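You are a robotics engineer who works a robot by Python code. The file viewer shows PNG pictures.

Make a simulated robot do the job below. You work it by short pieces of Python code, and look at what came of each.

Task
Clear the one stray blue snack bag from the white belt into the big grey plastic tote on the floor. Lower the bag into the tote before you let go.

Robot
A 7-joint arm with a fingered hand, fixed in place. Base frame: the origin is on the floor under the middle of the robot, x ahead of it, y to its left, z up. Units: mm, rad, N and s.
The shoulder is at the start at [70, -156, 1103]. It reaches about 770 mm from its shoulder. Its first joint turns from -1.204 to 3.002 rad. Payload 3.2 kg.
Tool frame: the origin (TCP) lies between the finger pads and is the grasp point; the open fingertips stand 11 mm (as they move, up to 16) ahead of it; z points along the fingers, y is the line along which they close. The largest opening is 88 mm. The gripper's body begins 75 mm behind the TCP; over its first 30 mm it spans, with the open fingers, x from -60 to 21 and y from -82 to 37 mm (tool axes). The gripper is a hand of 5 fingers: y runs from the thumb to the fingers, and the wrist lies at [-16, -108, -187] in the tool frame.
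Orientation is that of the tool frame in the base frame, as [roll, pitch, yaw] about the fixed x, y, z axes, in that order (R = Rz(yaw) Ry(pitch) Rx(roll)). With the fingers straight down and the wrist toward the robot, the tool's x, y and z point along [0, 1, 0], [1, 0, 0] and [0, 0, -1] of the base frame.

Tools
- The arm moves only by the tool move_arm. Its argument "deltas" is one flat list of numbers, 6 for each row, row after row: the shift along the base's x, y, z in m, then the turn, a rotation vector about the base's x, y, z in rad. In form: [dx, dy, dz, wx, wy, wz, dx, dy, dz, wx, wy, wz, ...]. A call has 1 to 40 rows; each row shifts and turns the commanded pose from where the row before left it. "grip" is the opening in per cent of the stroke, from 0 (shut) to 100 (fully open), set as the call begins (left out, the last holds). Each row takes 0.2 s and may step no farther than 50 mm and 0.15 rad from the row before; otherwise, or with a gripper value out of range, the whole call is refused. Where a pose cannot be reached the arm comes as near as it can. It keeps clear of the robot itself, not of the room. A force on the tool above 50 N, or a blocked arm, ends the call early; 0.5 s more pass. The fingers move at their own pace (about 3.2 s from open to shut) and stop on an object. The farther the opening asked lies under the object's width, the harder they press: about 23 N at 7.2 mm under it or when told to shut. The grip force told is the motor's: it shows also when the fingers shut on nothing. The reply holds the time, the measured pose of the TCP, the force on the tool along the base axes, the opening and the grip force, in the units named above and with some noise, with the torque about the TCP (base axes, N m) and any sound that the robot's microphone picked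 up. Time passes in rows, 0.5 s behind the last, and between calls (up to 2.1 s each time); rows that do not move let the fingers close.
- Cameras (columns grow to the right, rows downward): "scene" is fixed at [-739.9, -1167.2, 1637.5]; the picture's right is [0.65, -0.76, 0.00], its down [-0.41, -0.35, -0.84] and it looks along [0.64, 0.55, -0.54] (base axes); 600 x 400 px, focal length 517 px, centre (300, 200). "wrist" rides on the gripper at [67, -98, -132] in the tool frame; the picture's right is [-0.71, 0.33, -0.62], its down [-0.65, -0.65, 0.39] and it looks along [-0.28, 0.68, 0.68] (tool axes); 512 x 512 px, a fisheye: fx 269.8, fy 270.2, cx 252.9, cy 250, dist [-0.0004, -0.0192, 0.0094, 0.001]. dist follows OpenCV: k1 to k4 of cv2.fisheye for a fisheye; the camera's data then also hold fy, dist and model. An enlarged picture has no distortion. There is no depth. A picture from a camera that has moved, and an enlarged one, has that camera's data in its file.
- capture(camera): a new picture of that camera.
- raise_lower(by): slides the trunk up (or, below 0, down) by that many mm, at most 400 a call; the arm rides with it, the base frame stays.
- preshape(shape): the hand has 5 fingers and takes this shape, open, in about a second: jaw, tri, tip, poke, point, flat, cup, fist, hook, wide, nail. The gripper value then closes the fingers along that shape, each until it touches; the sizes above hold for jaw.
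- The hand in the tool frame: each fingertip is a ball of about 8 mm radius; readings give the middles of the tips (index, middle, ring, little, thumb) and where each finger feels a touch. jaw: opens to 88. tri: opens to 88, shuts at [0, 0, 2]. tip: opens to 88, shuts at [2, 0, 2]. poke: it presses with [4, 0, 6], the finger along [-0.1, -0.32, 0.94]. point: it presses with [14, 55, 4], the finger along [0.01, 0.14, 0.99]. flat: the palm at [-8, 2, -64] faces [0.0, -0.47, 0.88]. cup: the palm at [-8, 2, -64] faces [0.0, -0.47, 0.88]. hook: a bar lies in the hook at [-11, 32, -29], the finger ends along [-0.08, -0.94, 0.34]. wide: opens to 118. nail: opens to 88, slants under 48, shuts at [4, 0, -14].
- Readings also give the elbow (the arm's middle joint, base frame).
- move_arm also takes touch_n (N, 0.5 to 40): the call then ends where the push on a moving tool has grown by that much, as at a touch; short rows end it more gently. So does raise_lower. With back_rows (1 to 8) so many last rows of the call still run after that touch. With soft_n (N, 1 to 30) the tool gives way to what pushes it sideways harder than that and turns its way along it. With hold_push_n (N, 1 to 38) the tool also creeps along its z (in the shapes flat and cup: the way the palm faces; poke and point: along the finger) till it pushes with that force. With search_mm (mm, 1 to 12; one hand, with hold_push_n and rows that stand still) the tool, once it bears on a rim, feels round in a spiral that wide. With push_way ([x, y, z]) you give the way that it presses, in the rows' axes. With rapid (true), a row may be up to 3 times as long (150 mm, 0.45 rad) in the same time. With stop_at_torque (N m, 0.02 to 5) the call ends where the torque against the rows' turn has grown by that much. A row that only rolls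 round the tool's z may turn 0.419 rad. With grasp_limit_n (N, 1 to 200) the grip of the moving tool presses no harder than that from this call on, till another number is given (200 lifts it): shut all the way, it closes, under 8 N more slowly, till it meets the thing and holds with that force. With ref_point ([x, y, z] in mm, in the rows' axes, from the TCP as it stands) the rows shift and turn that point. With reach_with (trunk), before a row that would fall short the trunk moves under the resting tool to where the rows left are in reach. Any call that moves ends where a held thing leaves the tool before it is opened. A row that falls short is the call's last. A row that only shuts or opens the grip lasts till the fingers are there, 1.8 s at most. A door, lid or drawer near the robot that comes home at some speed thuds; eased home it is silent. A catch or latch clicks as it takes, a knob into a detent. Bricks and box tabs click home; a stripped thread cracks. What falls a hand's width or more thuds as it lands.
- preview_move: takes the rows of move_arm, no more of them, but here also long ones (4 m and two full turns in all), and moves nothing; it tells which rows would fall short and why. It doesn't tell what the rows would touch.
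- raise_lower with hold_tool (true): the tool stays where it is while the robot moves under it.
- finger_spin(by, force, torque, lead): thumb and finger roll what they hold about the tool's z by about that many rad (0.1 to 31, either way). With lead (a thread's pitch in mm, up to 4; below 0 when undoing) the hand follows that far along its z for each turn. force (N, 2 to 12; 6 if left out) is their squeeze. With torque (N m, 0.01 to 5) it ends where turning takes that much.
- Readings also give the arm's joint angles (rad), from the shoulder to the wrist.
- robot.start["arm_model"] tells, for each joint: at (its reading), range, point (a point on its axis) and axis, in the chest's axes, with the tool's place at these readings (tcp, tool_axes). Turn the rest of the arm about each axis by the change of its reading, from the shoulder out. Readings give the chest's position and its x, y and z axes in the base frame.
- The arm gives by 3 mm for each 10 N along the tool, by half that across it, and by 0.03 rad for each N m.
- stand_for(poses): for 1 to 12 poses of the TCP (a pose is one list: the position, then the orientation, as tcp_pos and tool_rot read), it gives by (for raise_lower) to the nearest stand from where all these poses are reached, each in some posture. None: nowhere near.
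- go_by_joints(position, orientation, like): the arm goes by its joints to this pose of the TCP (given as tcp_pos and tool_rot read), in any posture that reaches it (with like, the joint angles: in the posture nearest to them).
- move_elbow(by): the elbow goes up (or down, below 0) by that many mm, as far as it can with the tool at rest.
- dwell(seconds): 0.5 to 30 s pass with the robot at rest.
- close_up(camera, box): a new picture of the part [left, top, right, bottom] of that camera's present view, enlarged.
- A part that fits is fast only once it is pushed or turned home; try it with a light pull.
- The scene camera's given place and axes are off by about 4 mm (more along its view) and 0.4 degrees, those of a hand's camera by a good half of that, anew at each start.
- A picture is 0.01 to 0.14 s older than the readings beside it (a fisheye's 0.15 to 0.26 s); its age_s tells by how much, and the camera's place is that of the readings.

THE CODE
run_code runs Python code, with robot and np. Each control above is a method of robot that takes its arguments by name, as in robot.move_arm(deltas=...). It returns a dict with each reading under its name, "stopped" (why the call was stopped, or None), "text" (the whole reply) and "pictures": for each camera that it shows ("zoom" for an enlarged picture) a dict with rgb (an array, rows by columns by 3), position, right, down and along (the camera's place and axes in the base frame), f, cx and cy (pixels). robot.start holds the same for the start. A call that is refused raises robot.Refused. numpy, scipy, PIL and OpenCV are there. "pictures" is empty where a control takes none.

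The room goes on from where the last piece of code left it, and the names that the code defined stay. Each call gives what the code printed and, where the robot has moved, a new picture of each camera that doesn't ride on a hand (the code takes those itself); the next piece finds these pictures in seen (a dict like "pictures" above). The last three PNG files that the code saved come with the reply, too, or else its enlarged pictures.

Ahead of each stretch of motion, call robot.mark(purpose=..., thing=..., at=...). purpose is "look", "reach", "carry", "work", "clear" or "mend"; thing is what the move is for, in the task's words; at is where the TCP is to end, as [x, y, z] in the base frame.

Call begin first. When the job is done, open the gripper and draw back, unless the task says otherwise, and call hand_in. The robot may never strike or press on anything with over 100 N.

Request:
begin()

```text
The code runs in /workdir/runs/start0.
time: 0.0
tcp_pos: [463.8, -286.9, 1056.1]
tool_rot: [-3.141, -0.002, 1.571]
contact_force: [1.0, -0.6, 0.1]
ft_torque: [0.0, 0.01, -0.04]
grip_width: 87.7
gripper_force: 0.1
shape: jaw
fingertips: [[8.7, 49.8, -1.3], [-9.2, 51.3, 2.1], [-28.2, 50.6, -0.9], [-45.2, 46.6, -20.7], [-0.2, -52.7, 1.8]]
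joint angles: [2.862, -0.349, -0.73, 1.995, -2.014, 0.862, 1.929]
elbow: [156.0, -89.8, 1328.8]
trunk travel left (down, up): [-729.0, 111.0]
chest position: [-0.3, -1.7, 1102.6]
chest axes: [[1.0, 0.0, -0.0004], [0.0, 1.0, 0.001], [0.0004, -0.001, 1.0]]
at 0 s; pictures: scene
```

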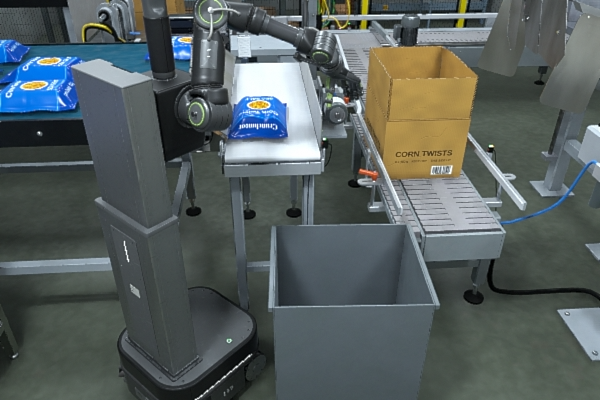

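```python
from PIL import Image
import json
print({k:v for k,v in robot.start.items() if k not in('pictures',)})
s=robot.capture(camera='scene')['pictures']['scene']
print({k:v for k,v in s.items() if k!='rgb'})
Image.fromarray(s['rgb']).resize((1500,1000),Image.LANCZOS).save('scene.png')
w=robot.capture(camera='wrist')['pictures']['wrist']
print({k:v for k,v in w.items() if k!='rgb'})
Image.fromarray(w['rgb']).resize((1024,1024),Image.LANCZOS).save('wrist.png')
z=robot.close_up(camera='scene',box=[200,40,380,180])['pictures']['zoom']
print({k:v for k,v in z.items() if k!='rgb'}, z['rgb'].shape)
Image.fromarray(z['rgb']).save('z.png')
```

```text
{'stopped': None, 'text': 'time: 0.0\ntcp_pos: [463.8, -286.9, 1056.1]\ntool_rot: [-3.141, -0.002, 1.571]\ncontact_force: [1.0, -0.6, 0.1]\nft_torque: [0.0, 0.01, -0.04]\ngrip_width: 87.7\ngripper_force: 0.1\nshape: jaw\nfingertips: [[8.7, 49.8, -1.3], [-9.2, 51.3, 2.1], [-28.2, 50.6, -0.9], [-45.2, 46.6, -20.7], [-0.2, -52.7, 1.8]]\njoint angles: [2.862, -0.349, -0.73, 1.995, -2.014, 0.862, 1.929]\nelbow: [156.0, -89.8, 1328.8]\ntrunk travel left (down, up): [-729.0, 111.0]\nchest position: [-0.3, -1.7, 1102.6]\nchest axes: [[1.0, 0.0, -0.0004], [0.0, 1.0, 0.001], [0.0004, -0.001, 1.0]]', 'time': 0.0, 'tcp_pos': [463.8, -286.9, 1056.1], 'tool_rot': [-3.141, -0.002, 1.571], 'contact_force': [1.0, -0.6, 0.1], 'ft_torque': [0.0, 0.01, -0.04], 'grip_width': 87.7, 'gripper_force': 0.1, 'shape': 'jaw', 'fingertips': [[8.7, 49.8, -1.3], [-9.2, 51.3, 2.1], [-28.2, 50.6, -0.9], [-45.2, 46.6, -20.7], [-0.2, -52.7, 1.8]], 'joint angles': [2.862, -0.349, -0.73, 1.995, -2.014, 0.862, 1.929], 'elbow': [156.0, -89.8, 1328.8], 'trunk travel left (down, up)': [-729.0, 111.0], 'chest position': [-0.3, -1.7, 1102.6], 'chest axes': [[1.0, 0.0, -0.0004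], [0.0, 1.0, 0.001], [0.0004, -0.001, 1.0]], 'arm_model': {'at': [2.86182, -0.34959, -0.7292, 1.99526, -2.01446, 0.86254, 1.92807], 'range': [[-1.15192, 2.96706], [-0.40143, 2.56563], [-2.56563, 2.56563], [0.03491, 2.51327], [-2.86234, 2.86234], [-2.00713, 2.00713], [-3.00197, 3.00197]], 'point': [[69.5, -88.9, 0.4], [69.5, -154.6, 0.4], [88.8, -129.0, 67.7], [155.8, -86.8, 225.2], [229.9, -154.2, 213.8], [354.1, -300.6, 140.0], [387.3, -300.7, 96.1]], 'axis': [[0.0, -1.0, 0.001], [0.9613, -0.0003, -0.2757], [0.259, 0.3434, 0.9028], [0.57, 0.7002, -0.4299], [0.6038, -0.7118, -0.3587], [0.7479, 0.3503, 0.5638], [0.6022, -0.0008, -0.7983]], 'slides': [False, False, False, False, False, False, False], 'tcp': [462.0, -284.6, -46.8], 'tool_axes': [[-0.0001, 1.0, -0.0011], [1.0, 0.0001, 0.0005], [0.0005, -0.0011, -1.0]]}}
{'position': array([ -739.9, -1167.2,  1637.5]), 'right': array([ 0.6538, -0.7567,  0.    ]), 'down': array([-0.4064, -0.3511, -0.8435]), 'along': array([ 0.6383,  0.5515, -0.5371]), 'f': 517.3, 'cx': 300.0, 'cy': 200.0, 'age_s': 0.082}
{'position': array([ 366.5, -220.3, 1187. ]), 'right': array([ 0.3322, -0.7089,  0.6221]), 'down': array([-0.6534, -0.6486, -0.3903]), 'along': array([ 0.6802, -0.2769, -0.6787]), 'f': 269.8, 'cx': 252.9, 'cy': 250.0, 'fy': 270.2, 'dist': array([-0.0004, -0.0192,  0.0094,  0.001 ]), 'model': 'fisheye', 'age_s': 0.245}
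{'position': array([ -739.9, -1167.2,  1637.5]), 'right': array([ 0.6538, -0.7567,  0.    ]), 'down': array([-0.4064, -0.3511, -0.8435]), 'along': array([ 0.6383,  0.5515, -0.5371]), 'f': 1478.0, 'cx': 328.6, 'cy': 457.1, 'age_s': 0.082} (400, 600, 3)
at 0 s; pictures: scene.png, wrist.png, z.png
```

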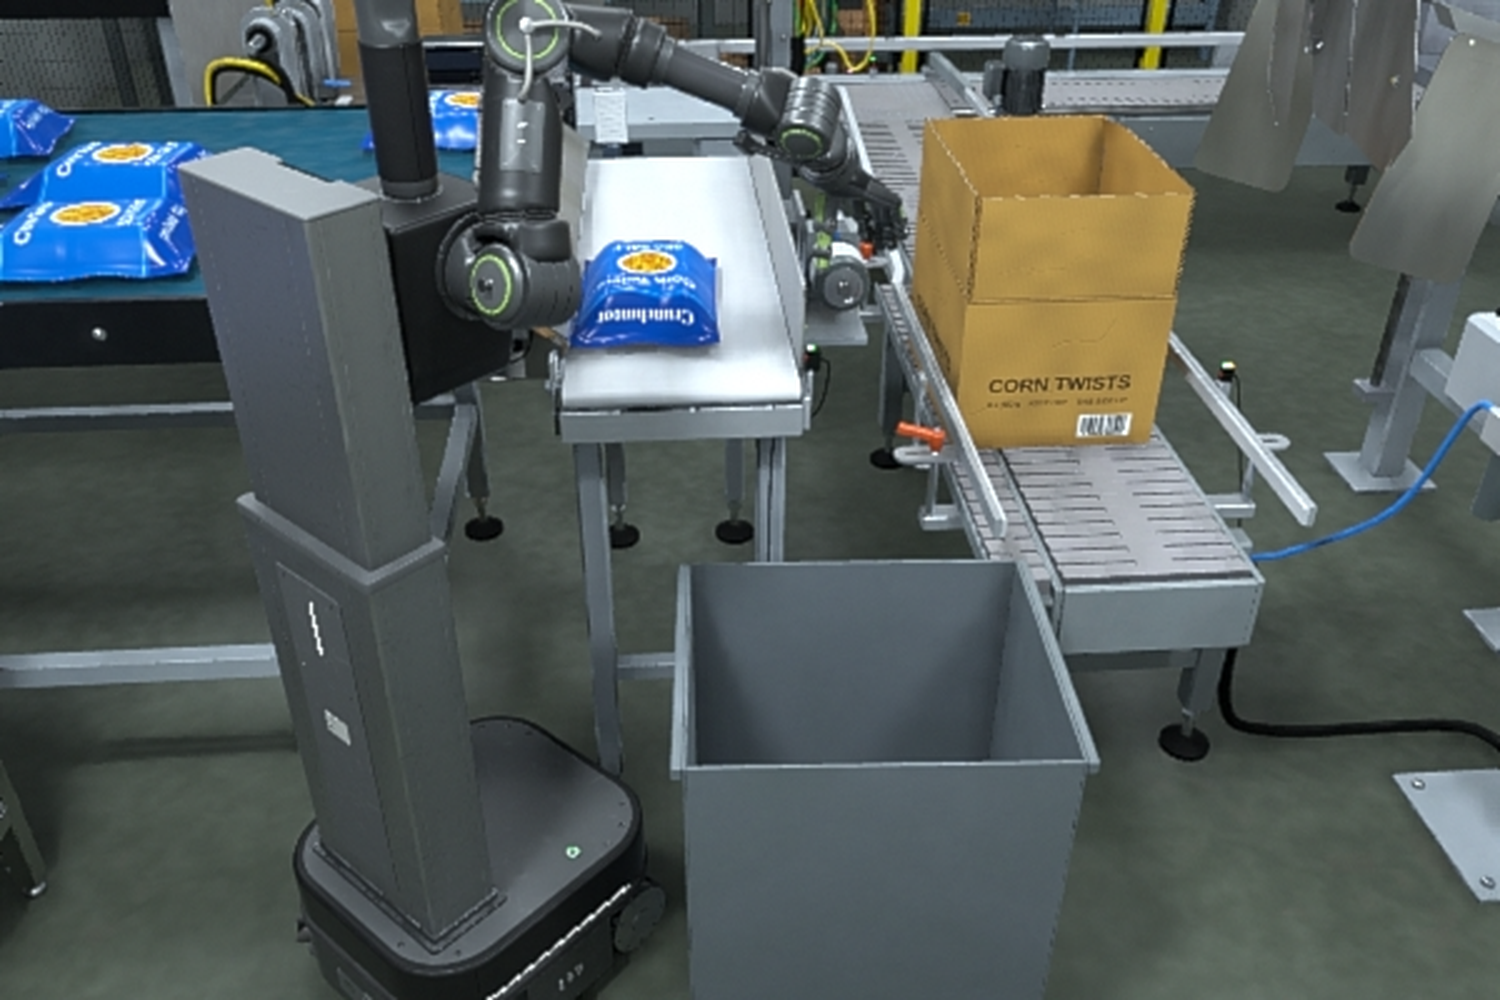

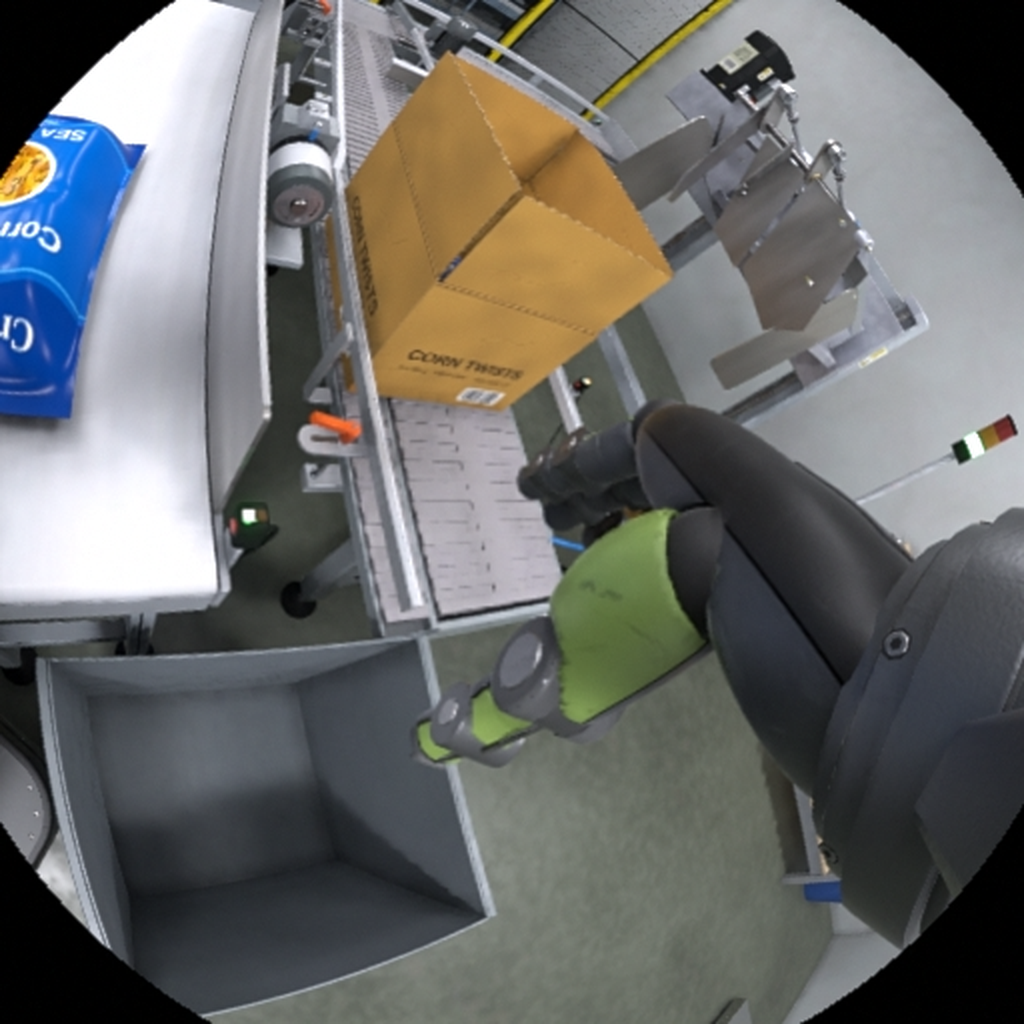

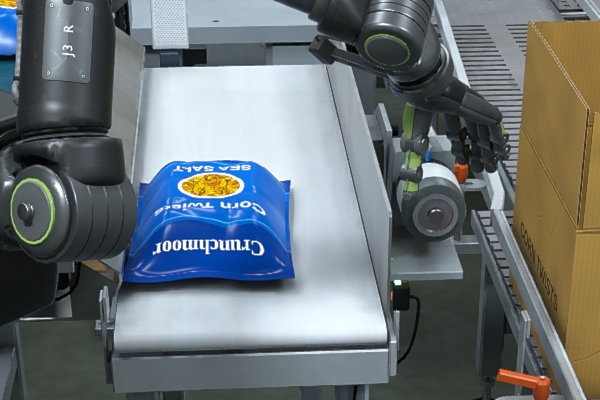

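```python
import cv2
from scipy.spatial.transform import Rotation as Rot
def ray(c,u,v):
    if c.get('model')=='fisheye':
        K=np.array([[c['f'],0,c['cx']],[0,c['fy'],c['cy']],[0,0,1.]])
        x=(u-c['cx'])/c['f']; y=(v-c['cy'])/c['fy']; td=np.hypot(x,y); k=c['dist']; t=td
        for i in range(30):
            t=td/(1+k[0]*t**2+k[1]*t**4+k[2]*t**6+k[3]*t**8)
        d=np.array([np.sin(t)*x/td,np.sin(t)*y/td,np.cos(t)])
    else:
        d=np.array([(u-c['cx'])/c['f'],(v-c['cy'])/c['f'],1.])
    d=d[0]*np.array(c['right'])+d[1]*np.array(c['down'])+d[2]*np.array(c['along'])
    return np.array(c['position'],float),d/np.linalg.norm(d)
def proj(c,p):
    d=np.array(p,float)-c['position']; x,y,z=d@c['right'],d@c['down'],d@c['along']
    if c.get('model')=='fisheye':
        r=np.hypot(x,y); t=np.arctan2(r,z);k=c['dist']; td=t*(1+k[0]*t**2+k[1]*t**4+k[2]*t**6+k[3]*t**8)
        return np.array([c['cx']+c['f']*td*x/r,c['cy']+c['fy']*td*y/r])
    return np.array([c['cx']+c['f']*x/z,c['cy']+c['f']*y/z])
def tri(*rs):
    A=np.zeros((3,3));b=np.zeros(3)
    for o,d in rs:
        M=np.eye(3)-np.outer(d,d);A+=M;b+=M@o
    p=np.linalg.solve(A,b)
    return p.round(1),[round(float(np.linalg.norm(np.cross(p-o,d))),1) for o,d in rs]
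def onz(r,z):
    o,d=r; return (o+d*(z-o[2])/d[2]).round(1)
s0,w0=s,w
zb=robot.close_up(camera='scene',box=[210,85,310,152])['pictures']['zoom']
Image.fromarray(zb['rgb']).resize((1200,800),Image.LANCZOS).save('zb.png')
wb=robot.close_up(camera='wrist',box=[0,40,170,230])['pictures']['zoom']
print({k:v for k,v in wb.items() if k!='rgb'}, wb['rgb'].shape)
Image.fromarray(wb['rgb']).resize((1024,1024),Image.LANCZOS).save('wb.png')
for n,a,b in [('tote far right',(1022,562),(425,637)),('tote near right',(1097,767),(492,915)),('tote far left',(682,566),(40,660)),('bag near right',(719,342),(69,417)),('bag far right',(717,258),(146,145)),('belt near right',(800,402),(215,597)),('box corner',(977,197),(525,192)),('box c2',(1194,192),(671,274)),('box c3',(924,119),(449,53))]:
    print(n,tri(ray(s0,(a[0]+.5)/2.5-.5,(a[1]+.5)/2.5-.5),ray(w0,(b[0]+.5)/2-.5,(b[1]+.5)/2-.5)))
```

```text
{'position': array([ 366.5, -220.3, 1187. ]), 'right': array([ 0.3322, -0.7089,  0.6221]), 'down': array([-0.6534, -0.6486, -0.3903]), 'along': array([ 0.6802, -0.2769, -0.6787]), 'f': 247.6, 'cx': 530.8, 'cy': 530.8, 'age_s': 0.245} (512, 512, 3)
tote far right (array([ 693.5, -459.5,  550.3]), [6.3, 6.3])
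tote near right (array([ 384.9, -743.1,  545.1]), [2.9, 2.9])
tote far left (array([360.7, -87.4, 544.5]), [2.7, 2.7])
bag near right (array([487.6, -51.6, 846.4]), [3.2, 3.2])
bag far right (array([759.7, 200.8, 823.1]), [1.5, 1.5])
belt near right (array([ 477.7, -209.2,  811.5]), [4.6, 4.6])
box corner (array([ 964.9, -159.8,  963.3]), [6.7, 6.7])
box c2 (array([1235.8, -392.8,  951.7]), [5.3, 5.3])
box c3 (array([1229.6,  123.3,  970.3]), [3.7, 3.7])
at 0 s; pictures: zb.png, wb.png
```

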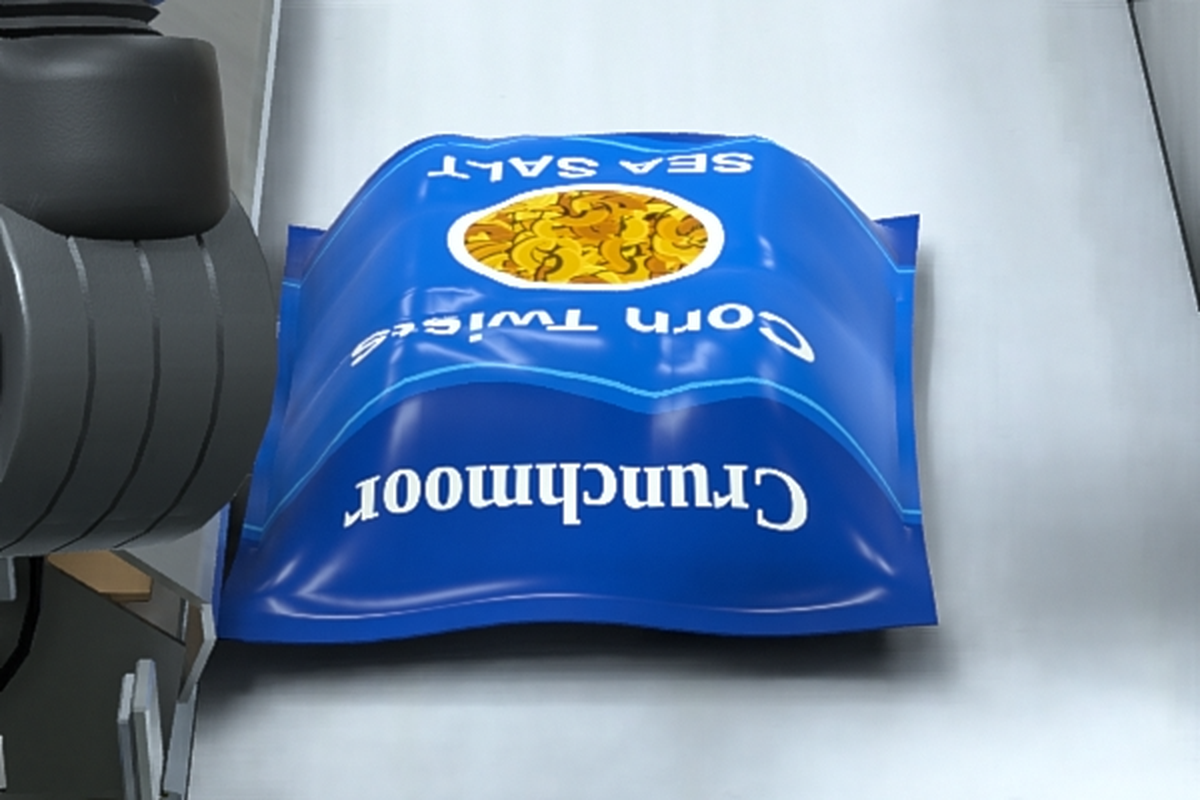

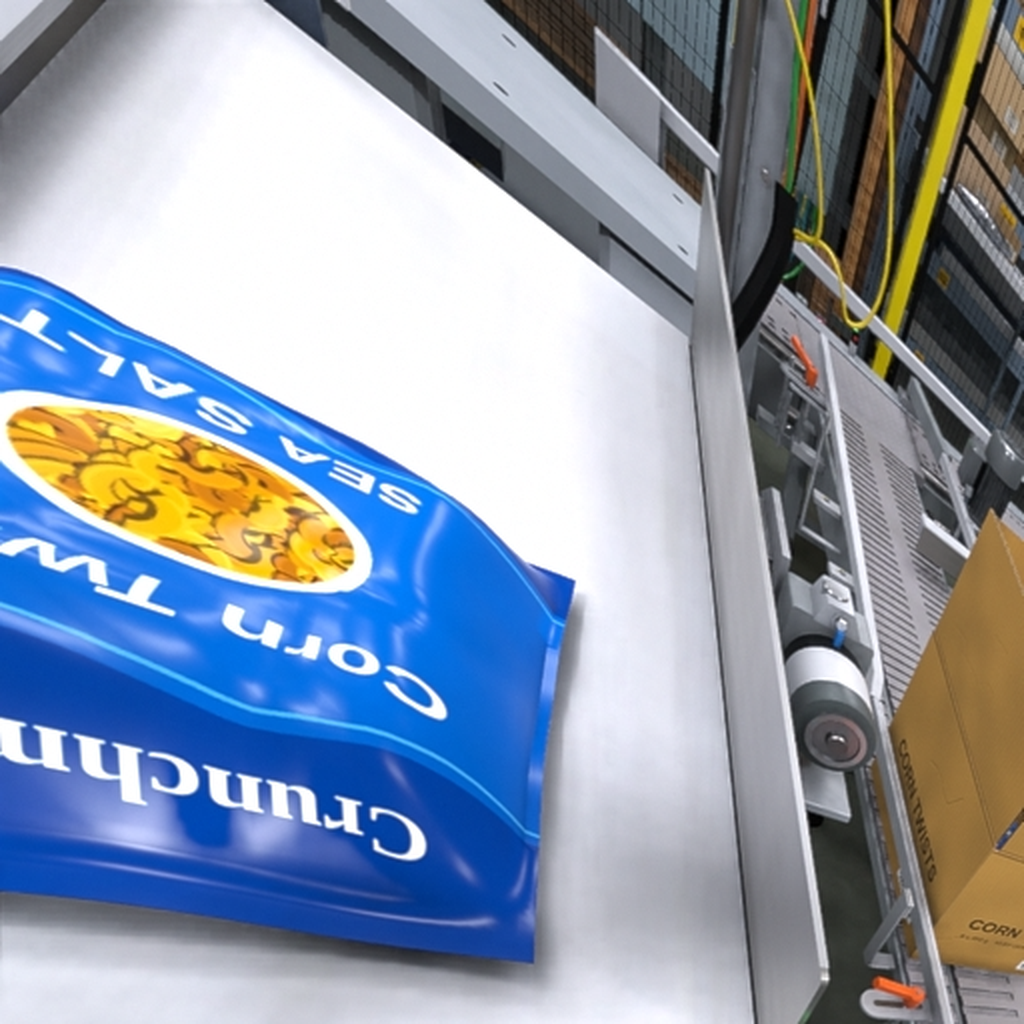

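```python
def R2(c,p,k=2): return ray(c,(p[0]+.5)/k-.5,(p[1]+.5)/k-.5)
pts={'near right':((937,625),(534,963)),'far right':((919,214),(575,580)),'line near right':((921,519),(538,839)),'line far right':((915,269),(563,622)),
'C':((783,497),(398,835)),'h top':((573,523),(141,804)),'wave dip':((655,396),(262,716)),'C corn':((785,340),(415,695)),'T':((578,327),(136,603)),'S sea':((733,163),(396,498)),'T salt':((447,173),(22,332)),'circ right':((722,236),(371,565)),'n corn':((648,321),(255,626)),'S salt':((578,165),(222,414))}
P={}
for n,(a,b) in pts.items():
    P[n]=tri(R2(zb,a),R2(wb,b)); print(n,P[n])
for z in (825,835,845):
    print(z,'near left',onz(R2(zb,(216,637)),z),'far left',onz(R2(zb,(289,226)),z),'near mid',onz(R2(zb,(570,621)),z))
for z in (800,810):
  for n,p in [('belt nl',(563,392)),('belt nr',(798,390)),('belt fl',(590,160)),('belt fr',(748,157))]:
    print(z,n,onz(R2(s0,p,2.5),z))
print('belt fr',tri(R2(s0,(748,157),2.5),R2(wb,(690,345))))
print('wall top',tri(R2(z_:=robot.close_up(camera='scene',box=[200,40,380,180])['pictures']['zoom'],(390,210),1),R2(wb,(824,975))))
print('tote nl',onz(R2(s0,(673,770),2.5),547))
z1=robot.close_up(camera='scene',box=[205,110,335,190])['pictures']['zoom']
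Image.fromarray(z1['rgb']).resize((1200,800),Image.LANCZOS).save('z1.png')
z2=robot.close_up(camera='scene',box=[0,30,120,120])['pictures']['zoom']
Image.fromarray(z2['rgb']).resize((1200,800),Image.LANCZOS).save('z2.png')
w2=robot.close_up(camera='wrist',box=[0,130,140,330])['pictures']['zoom']
Image.fromarray(w2['rgb']).resize((1024,1024),Image.LANCZOS).save('w2.png')
```

```text
near right (array([489.5, -52.8, 843.2]), [2.2, 2.2])
far right (array([763.4, 203.3, 821.5]), [1.3, 1.3])
line near right (array([554.5,  13.2, 835.1]), [1.6, 1.6])
line far right (array([711.8, 159. , 829.2]), [0.9, 0.9])
C (array([496.8,  17.8, 861. ]), [0.7, 0.7])
h top (array([447.8,  58.8, 857.3]), [0.4, 0.4])
wave dip (array([497.7,  70.8, 877.9]), [1.3, 1.3])
C corn (array([553.5,  69.8, 879.1]), [0.5, 0.5])
T (array([499.3, 107.5, 891.4]), [1.2, 1.2])
S sea (array([643.6, 179.3, 883.2]), [1.2, 1.2])
T salt (array([564.8, 232.4, 890.4]), [1.9, 1.9])
circ right (array([596.6, 138.8, 882.3]), [0.4, 0.4])
n corn (array([526.2, 103.2, 885.4]), [0.5, 0.5])
S salt (array([604.8, 212.7, 886.2]), [1.9, 1.9])
825 near left [368.6 133.9 825. ] far left [606.4 356.7 825. ] near mid [446.3  61.  825. ]
835 near left [355.  117.9 835. ] far left [589.9 337.9 835. ] near mid [431.7  45.9 835. ]
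845 near left [341.3 101.9 845. ] far left [573.3 319.2 845. ] near mid [417.1  30.8 845. ]
800 belt nl [297.7  74.  800. ]
800 belt nr [ 515.8 -169.3  800. ]
800 belt fl [1026.6  796.   800. ]
800 belt fr [1254.   563.1  800. ]
810 belt nl [285.3  59.2 810. ]
810 belt nr [ 500.8 -181.2  810. ]
810 belt fl [1005.5  772.6  810. ]
810 belt fr [1230.2  542.4  810. ]
belt fr (array([ 6847.1,  5410.7, -1548.5]), [4.5, 4.5])
wall top (array([ 524.1, -173.5,  957.2]), [3.2, 3.2])
tote nl [  47.1 -365.6  547. ]
at 0 s; pictures: z1.png, z2.png, w2.png
```

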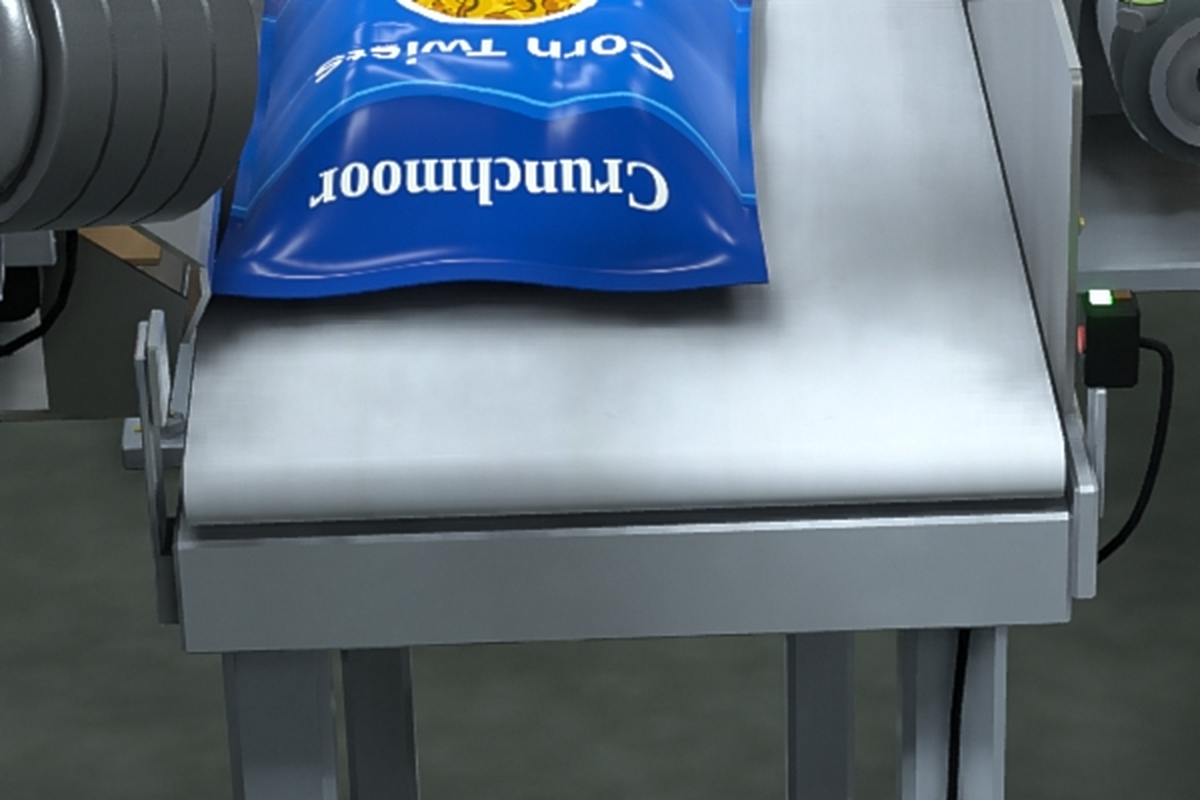

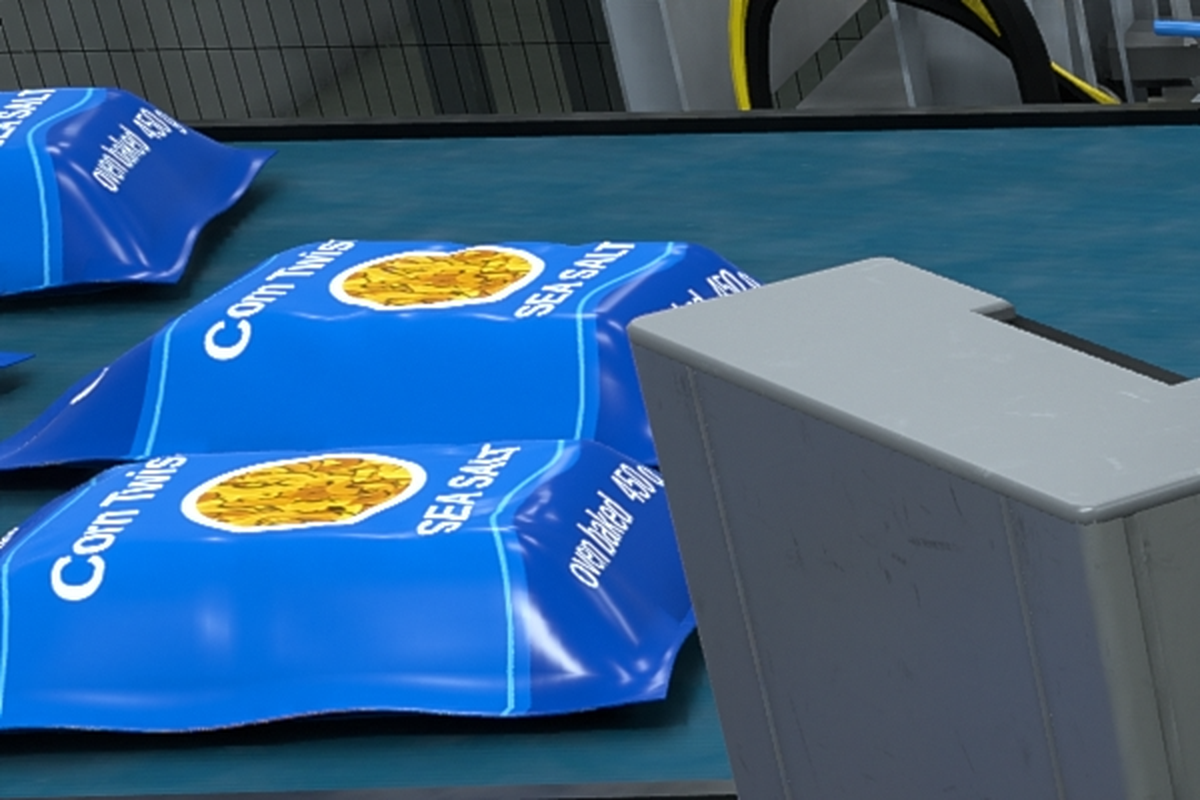

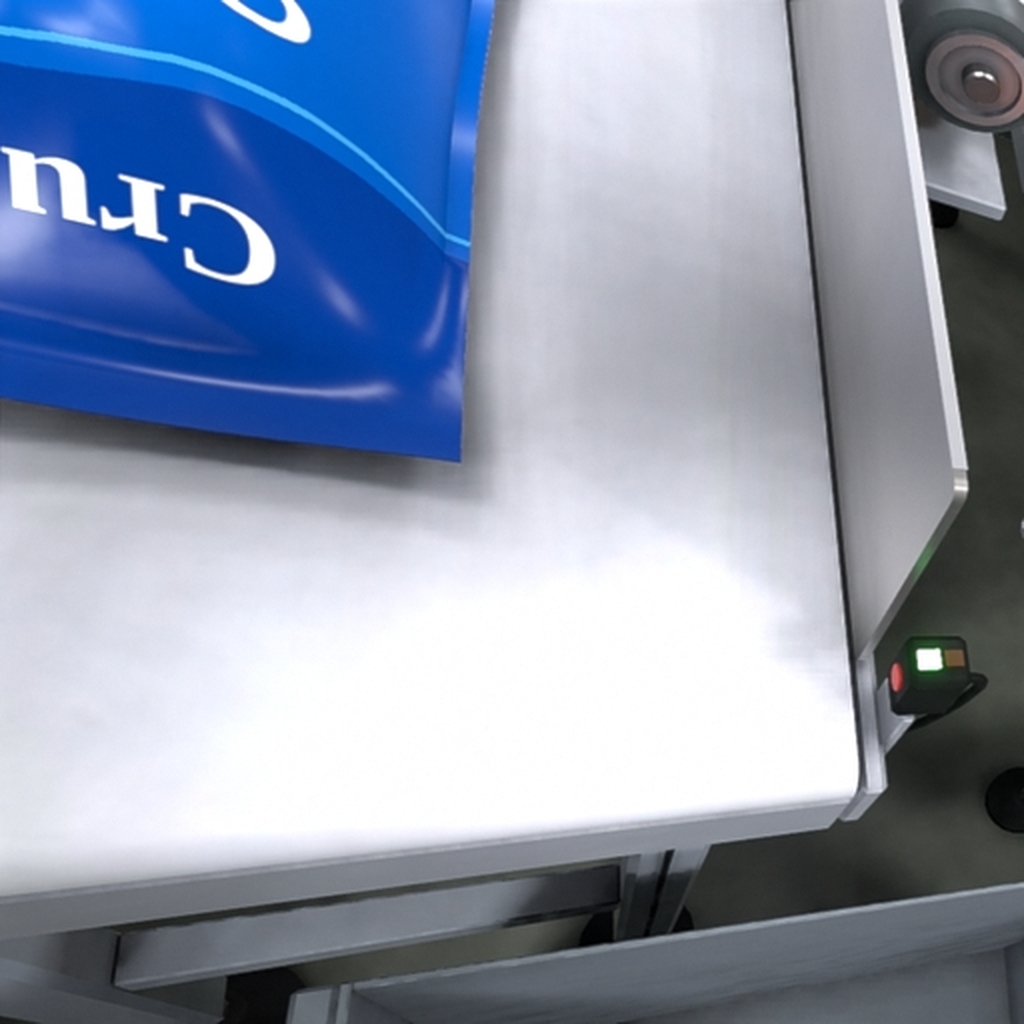

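```python
for n,a,b in [('plate corner',(1068,512),(838,803)),('wall foot',(1072,410),(866,655)),('led',(1101,297),(929,659)),('wall top',(1076,72),(961,478)),('bag corner',(767,283),(461,461)),('red',(1082,340),(897,677))]:
    print(n,tri(R2(z1,a),R2(w2,b)))
# near edge by epipolar matching
def blue(im):
    im=im.astype(int); return (im[...,2]-im[...,0]>55)
mb=blue(zb['rgb']); 
E1=[(u,np.where(mb[:345,u])[0].max()+.5) for u in range(112,468,4)]
mw=blue(wb['rgb'])
E2=[(u,np.where(mw[:,u])[0].max()+.5) for u in range(0,266,1)]
for u,v in E1[::4]:
    r=ray(zb,u,v); best=min(((tri(r,ray(wb,*e)),e) for e in E2),key=lambda t:abs(t[0][1][0]))
    print(u,v,best)
print(robot.preview_move(deltas=[-0.1,0.25,-0.1,0,0,0.7]))
zh=robot.close_up(camera='scene',box=[285,25,385,115])['pictures']['zoom']
Image.fromarray(zh['rgb']).resize((1200,800),Image.LANCZOS).save('zh.png')
wt=robot.close_up(camera='wrist',box=[10,300,260,512])['pictures']['zoom']
Image.fromarray(wt['rgb']).resize((1024,1024),Image.LANCZOS).save('wt.png')
zt=robot.close_up(camera='scene',box=[240,200,470,400])['pictures']['zoom']
Image.fromarray(zt['rgb']).resize((1200,800),Image.LANCZOS).save('zt.png')
```

```text
plate corner (array([ 479.9, -207.8,  803.4]), [1.5, 1.5])
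wall foot (array([ 526.8, -174.4,  816.7]), [3.9, 3.9])
led (array([ 513.3, -197. ,  875.8]), [3.7, 3.7])
wall top (array([ 527.9, -171.7,  952.7]), [4.1, 4.1])
bag corner (array([489.4, -52.6, 843.2]), [2.6, 2.6])
red (array([ 508.7, -192.4,  858.5]), [3.7, 3.7])
112 318.5 ((array([392.4, 116.4, 802.9]), [32.8, 32.8]), (0, np.float64(445.5)))
128 320.5 ((array([394.2, 109.6, 805.4]), [28.4, 28.4]), (0, np.float64(445.5)))
144 321.5 ((array([395.8, 102.3, 808.8]), [24.2, 24.2]), (0, np.float64(445.5)))
160 321.5 ((array([397.1,  94.5, 813.1]), [20.1, 20.1]), (0, np.float64(445.5)))
176 321.5 ((array([398.3,  86.5, 817.4]), [16.0, 16.0]), (0, np.float64(445.5)))
192 319.5 ((array([399.2,  77.8, 823.3]), [12.3, 12.3]), (0, np.float64(445.5)))
208 318.5 ((array([400.2,  69.3, 828.5]), [8.5, 8.5]), (0, np.float64(445.5)))
224 315.5 ((array([400.8,  60.1, 835.2]), [5.0, 5.0]), (0, np.float64(445.5)))
240 313.5 ((array([401.6,  51.2, 841.3]), [1.4, 1.4]), (0, np.float64(445.5)))
256 311.5 ((array([406. ,  43.9, 844.1]), [0.1, 0.1]), (16, np.float64(446.5)))
272 310.5 ((array([412.5,  36.8, 844.6]), [0.0, 0.0]), (42, np.float64(449.5)))
288 311.5 ((array([419.3,  30.5, 843.5]), [0.0, 0.0]), (67, np.float64(452.5)))
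304 311.5 ((array([425.7,  23.4, 843.3]), [0.0, 0.0]), (90, np.float64(455.5)))
320 313.5 ((array([431.4,  16. , 842.4]), [0.1, 0.1]), (111, np.float64(459.5)))
336 314.5 ((array([438. ,   9.1, 841.4]), [0.1, 0.1]), (132, np.float64(462.5)))
352 316.5 ((array([444.3,   2.2, 840. ]), [0.1, 0.1]), (151, np.float64(465.5)))
368 317.5 ((array([450.3,  -5.2, 839.5]), [0.0, 0.0]), (169, np.float64(468.5)))
384 317.5 ((array([455.4, -13.2, 840.2]), [0.1, 0.1]), (185, np.float64(471.5)))
400 317.5 ((array([461.8, -20.3, 840.1]), [0.1, 0.1]), (201, np.float64(473.5)))
416 316.5 ((array([467.6, -27.8, 841. ]), [0.1, 0.1]), (216, np.float64(475.5)))
432 314.5 ((array([472.9, -35.9, 842.9]), [0.1, 0.1]), (230, np.float64(477.5)))
448 313.5 ((array([479.7, -42.5, 843.1]), [0.1, 0.1]), (244, np.float64(478.5)))
464 312.5 ((array([485.2, -50.3, 844.2]), [0.1, 0.1]), (257, np.float64(480.5)))
{'stopped': None, 'text': "would fall short: row 1 (row 1: the arm would meet the robot's body; short by 248.0 mm and 0.593 rad; the last pose is in reach with the trunk moved by -50.0 mm; with reach_with the robot looks for a place from which the rows are in reach)\nfingertips at the last pose, as now bent (base frame): [[395.0, 3.0, 957.0], [409.0, -10.0, 953.0], [419.0, -24.0, 957.0], [428.0, -41.0, 976.0], [322.0, -70.0, 954.0]]", 'would fall short': "row 1 (row 1: the arm would meet the robot's body; short by 248.0 mm and 0.593 rad; the last pose is in reach with the trunk moved by -50.0 mm; with reach_with the robot looks for a place from which the rows are in reach)", 'fingertips at the last pose, as now bent (base frame)': [[395.0, 3.0, 957.0], [409.0, -10.0, 953.0], [419.0, -24.0, 957.0], [428.0, -41.0, 976.0], [322.0, -70.0, 954.0]], 'pictures': {}}
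at 0 s; pictures: scene, zh.png, wt.png, zt.png
```

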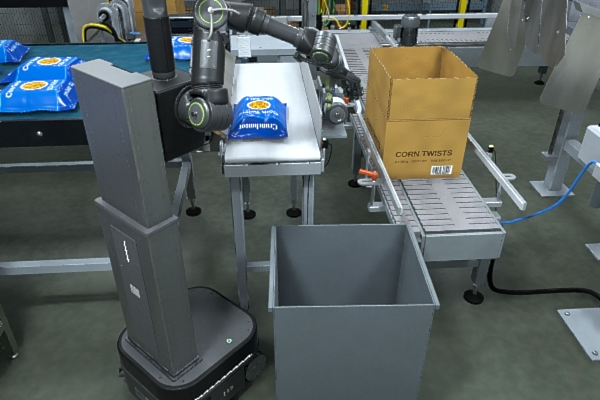

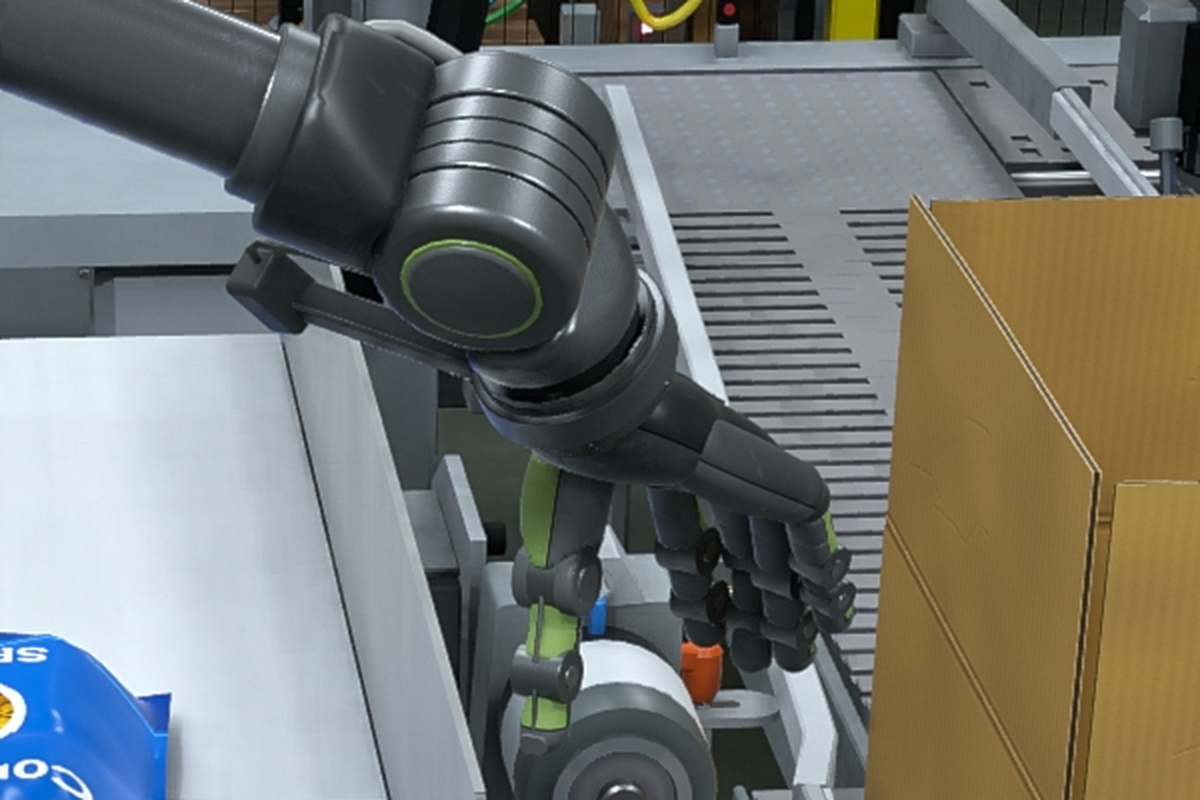

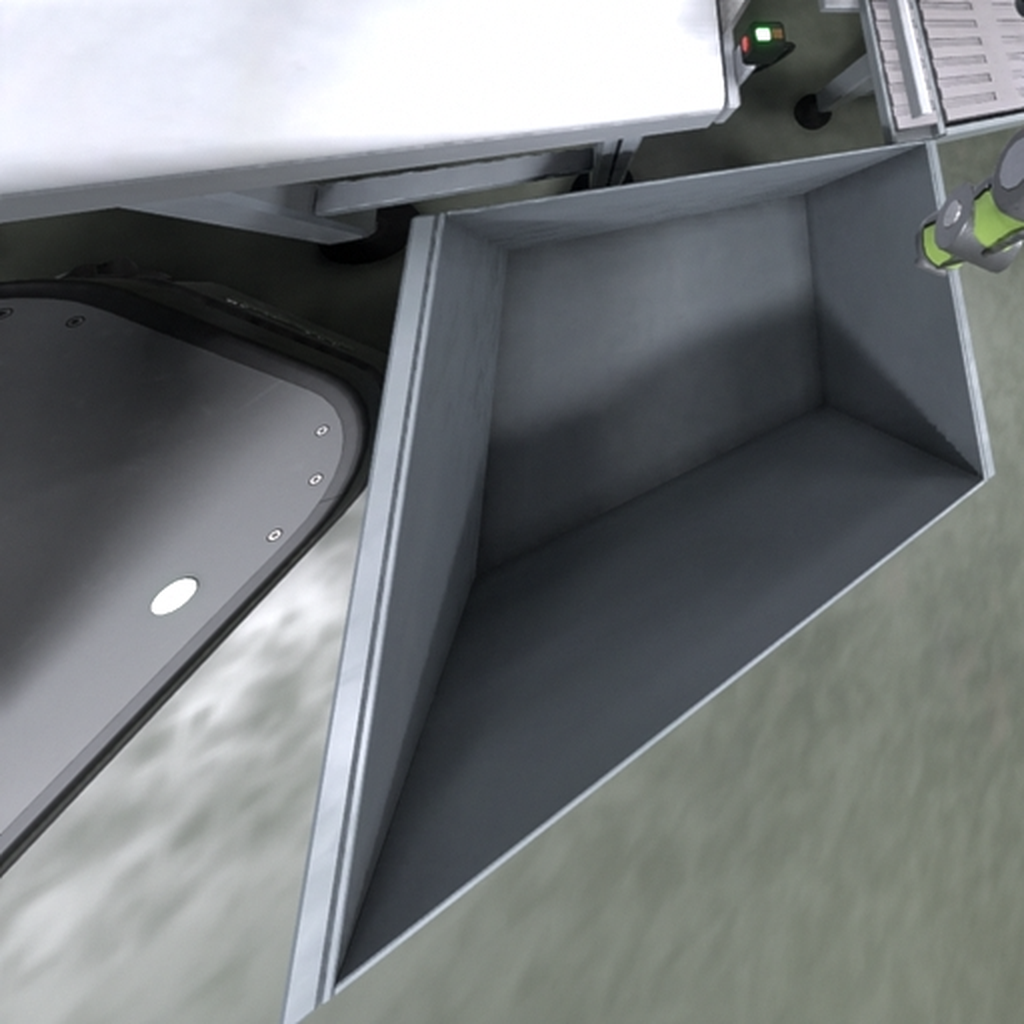

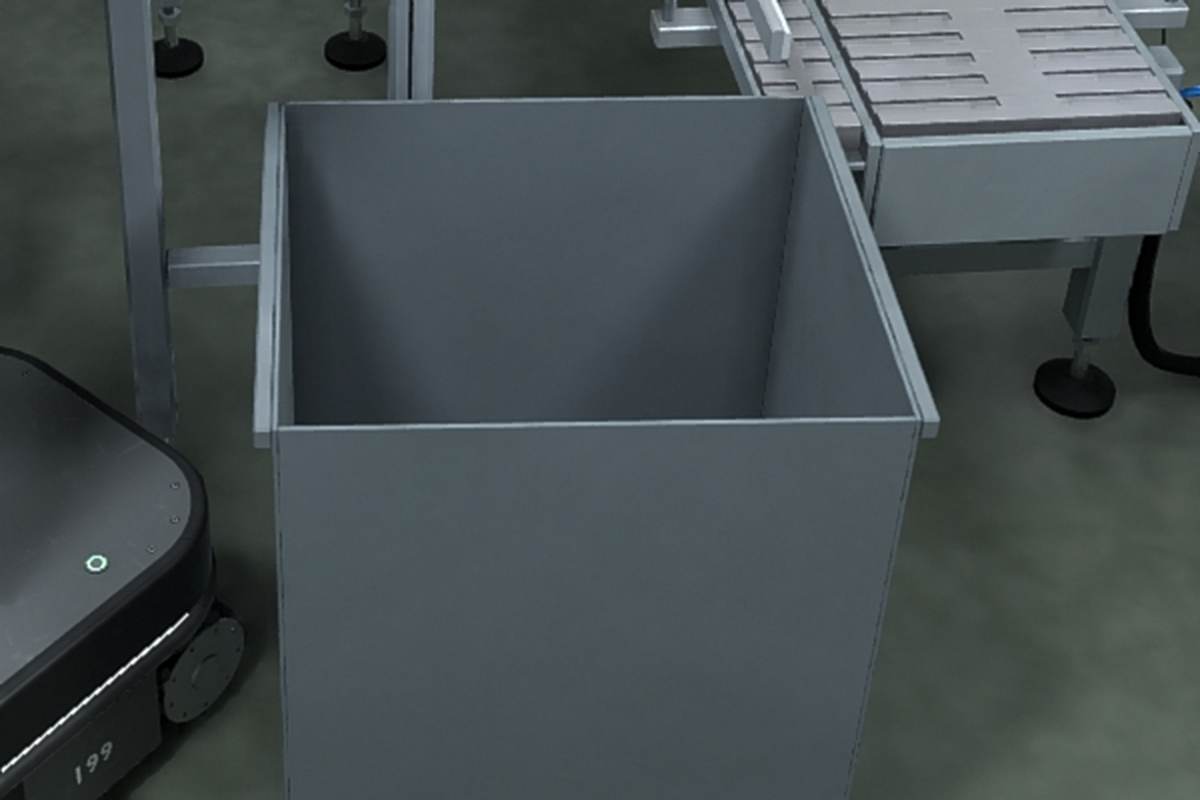

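```python
from scipy.optimize import least_squares
am=robot.start['arm_model']
AT=np.array(am['at']);RG=np.array(am['range']);PT=np.array(am['point']);AX=np.array(am['axis']);AX/=np.linalg.norm(AX,axis=1)[:,None]
T0=np.array(am['tcp']);R0=np.array(am['tool_axes']).T
def fk(q,cz=1102.6):
    R=np.eye(3);t=np.array([-0.3,-1.7,cz]);pts=[]
    for i in range(7):
        pts.append(R@PT[i]+t)
        Ri=Rot.from_rotvec(AX[i]*(q[i]-AT[i])).as_matrix()
        t=t+R@(PT[i]-Ri@PT[i]);R=R@Ri
    return R@T0+t,R@R0,np.array(pts)
def ik(p,R,q0,cz=1102.6,wq=0.5):
    def f(q):
        a,b,_=fk(q,cz); return np.r_[a-p,300*Rot.from_matrix(b@R.T).as_rotvec(),wq*(q-q0)]
    r=least_squares(f,np.clip(q0,RG[:,0]+1e-3,RG[:,1]-1e-3),bounds=(RG[:,0],RG[:,1]),max_nfev=60)
    return r.x,np.linalg.norm(r.fun[:6])
def ori(yaw,pitch,roll=0):
    # heading yaw (deg), fingers pitched below horizontal (deg), thumb below
    y,p=np.radians([yaw,pitch]);u=np.array([np.cos(y),np.sin(y),0]);k=np.array([0,0,1.])
    z=u*np.cos(p)-k*np.sin(p);yy=u*np.sin(p)+k*np.cos(p)
    return np.c_[np.cross(yy,z),yy,z]@Rot.from_rotvec([0,0,np.radians(roll)]).as_matrix()
def rpy(R): return Rot.from_matrix(R).as_euler('xyz').tolist()
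print(fk(AT))
for name,p,R in [('end43/40',[445,50,860],ori(43,40)),('end43/55',[445,50,860],ori(43,55)),('end65/40',[455,40,860],ori(65,40)),('corner88/40',[490,0,860],ori(88,40)),('top43',[540,130,860],ori(43,90)),('top0',[540,130,860],ori(0,90)),('top133',[540,130,860],ori(133,90)),('top-47',[540,130,860],ori(-47,90)),('lift',[520,120,1230],ori(43,45)),('tote',[372,-414,300],ori(-45,100)),('tote43',[372,-414,300],ori(43,100)),('tote0',[372,-414,200],ori(0,100))]:
    r=robot.stand_for(poses=[list(p)+rpy(R)]); print(name,r['text'])
rng=np.random.default_rng(0)
for cz in (1102.6,1200):
  print(cz)
  S=[]
  for i in range(40):
    q,e=ik(np.array([445,50,860]),ori(43,40),rng.uniform(RG[:,0],RG[:,1]),cz,0.05)
    if e<1: S.append((q.round(2),fk(q,cz)[2][3].round()))
  for a in sorted(S,key=lambda t:t[0][0]): print(*a)
```

```text
(array([ 461.7, -286.3, 1055.8]), array([[-1.0e-04,  1.0e+00,  5.0e-04],
       [ 1.0e+00,  1.0e-04, -1.1e-03],
       [-1.1e-03,  5.0e-04, -1.0e+00]]), array([[  69.2,  -90.6, 1103. ],
       [  69.2, -156.3, 1103. ],
       [  88.5, -130.7, 1170.3],
       [ 155.5,  -88.5, 1327.8],
       [ 229.6, -155.9, 1316.4],
       [ 353.8, -302.3, 1242.6],
       [ 387. , -302.4, 1198.7]]))
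end43/40 by: 0.0
end43/55 by: 0.0
end65/40 by: 0.0
corner88/40 by: -100.0
top43 by: 0.0
top0 by: -100.0
top133 by: None
top-47 by: None
lift by: 0.0
tote by: -300.0
tote43 by: -500.0
tote0 by: -500.0
1102.6
[-0.08  0.73  2.57  2.16  0.19  0.11 -2.79] [  76. -311.  907.]
[-0.06  0.76  2.54  2.16 -0.02  0.11 -2.56] [  81. -316.  911.]
[-0.05  0.77  2.52  2.16 -0.17  0.11 -2.39] [  84. -319.  913.]
[-0.02  0.8   2.49  2.16 -0.4   0.12 -2.14] [  89. -323.  918.]
[ 0.18  0.94  2.27  2.16  2.14 -0.22  1.73] [ 117. -344.  945.]
[ 0.21  0.95  2.24  2.16 -1.03  0.24 -1.37] [ 121. -346.  948.]
[ 0.23  0.96  2.22  2.16  2.1  -0.25  1.79] [ 122. -347.  950.]
[ 0.27  0.98  2.17  2.16 -1.07  0.27 -1.3 ] [ 127. -350.  955.]
[ 0.31  0.99  2.14  2.16  2.05 -0.29  1.88] [ 131. -351.  959.]
[ 0.37  1.01  2.07  2.16 -1.11  0.32 -1.22] [ 137. -354.  965.]
[ 0.39  1.02  2.05  2.16 -1.12  0.33 -1.2 ] [ 139. -355.  968.]
[ 0.93  1.07  1.49  2.16 -1.15  0.54 -0.97] [ 183. -361. 1015.]
[ 0.96  1.07  1.45  2.16 -1.15  0.55 -0.96] [ 185. -361. 1018.]
[ 1.03  1.06  1.37  2.16  1.99 -0.58  2.21] [ 191. -360. 1024.]
[ 1.08  1.06  1.32  2.16 -1.15  0.6  -0.92] [ 195. -359. 1029.]
[ 1.43  0.97  0.96  2.16 -1.11  0.75 -0.8 ] [ 224. -349. 1065.]
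[ 1.78  0.72  0.57  2.16 -1.01  1.   -0.62] [ 266. -309. 1121.]
[ 1.78  0.72  0.57  2.16  2.13 -1.    2.52] [ 266. -309. 1121.]
[ 1.9   0.54  0.42  2.16  2.21 -1.15  2.63] [ 285. -274. 1151.]
[ 1.96  0.43  0.35  2.16 -0.88  1.23 -0.44] [ 292. -251. 1165.]
[ 2.05  0.09  0.2   2.16  2.44 -1.44  2.92] [ 302. -172. 1194.]
[ 2.07  0.01  0.17  2.16 -0.66  1.49 -0.17] [ 301. -153. 1198.]
[ 2.11 -0.4   0.03  2.16 -0.39  1.66  0.13] [ 279.  -58. 1197.]
[ 2.95  2.57 -0.44  2.16  0.94  0.2   2.62] [  53. -282.  887.]
[ 2.95  2.57 -0.44  2.16  0.94  0.2   2.62] [  53. -282.  887.]
[ 2.95  2.57 -0.44  2.16  0.94  0.2   2.62] [  53. -282.  887.]
[ 2.95  2.57 -0.44  2.16  0.94  0.2   2.62] [  53. -282.  887.]
[ 2.95  2.57 -0.44  2.16  0.94  0.2   2.62] [  53. -282.  887.]
[ 2.95  2.57 -0.44  2.16 -2.2  -0.2  -0.52] [  53. -282.  887.]
[ 2.97  2.53 -0.47  2.16  0.86  0.17  2.73] [  57. -288.  891.]
1200
[-0.14  0.56  2.55  1.82 -0.27 -0.17 -2.51] [  62. -275.  980.]
[-0.09  0.61  2.48  1.82  0.1  -0.17 -2.83] [  71. -285.  986.]
[-0.09  0.61  2.48  1.82  0.11 -0.17 -2.84] [  72. -285.  986.]
[-0.07  0.64  2.44  1.82  0.29 -0.17 -3.  ] [  76. -290.  989.]
[-0.07  0.64  2.44  1.82  0.29 -0.17 -3.  ] [  76. -290.  989.]
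[-0.03  0.67  2.39  1.82 -2.6   0.19 -0.07] [  84. -297.  994.]
[ 0.26  0.83  2.03  1.82  1.24 -0.36  2.57] [ 129. -323. 1024.]
[ 0.3   0.84  1.99  1.82  1.29 -0.39  2.54] [ 134. -325. 1028.]
[ 0.42  0.87  1.84  1.82  1.4  -0.46  2.5 ] [ 150. -329. 1039.]
[ 0.84  0.88  1.35  1.82  1.63 -0.68  2.48] [ 200. -330. 1077.]
[ 0.94  0.86  1.24  1.82 -1.46  0.74 -0.65] [ 211. -328. 1086.]
[ 0.95  0.86  1.22  1.82  1.69 -0.74  2.49] [ 212. -327. 1087.]
[ 0.99  0.85  1.18  1.82  1.71 -0.77  2.49] [ 217. -326. 1091.]
[ 1.07  0.82  1.08  1.82  1.75 -0.82  2.5 ] [ 227. -322. 1099.]
[ 1.08  0.82  1.07  1.82  1.75 -0.82  2.51] [ 228. -321. 1100.]
[ 1.17  0.78  0.95  1.82  1.8  -0.89  2.52] [ 241. -315. 1111.]
[ 1.25  0.73  0.85  1.82 -1.29  0.95 -0.6 ] [ 252. -307. 1121.]
[ 1.33  0.68  0.76  1.82 -1.24  1.01 -0.57] [ 264. -297. 1132.]
[ 1.54  0.42  0.45  1.82 -1.03  1.25 -0.45] [ 300. -246. 1168.]
[ 1.55  0.39  0.43  1.82 -1.01  1.27 -0.44] [ 303. -240. 1171.]
[ 1.59  0.31  0.36  1.82 -0.95  1.33 -0.4 ] [ 309. -223. 1178.]
[ 1.66  0.03  0.17  1.82  2.4  -1.51  2.91] [ 319. -159. 1196.]
[ 1.69 -0.15  0.06  1.82 -0.59  1.61 -0.11] [ 316. -118. 1201.]
[ 1.69 -0.21  0.03  1.82 -0.54  1.63 -0.07] [ 314. -104. 1201.]
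at 0 s; pictures: scene
```

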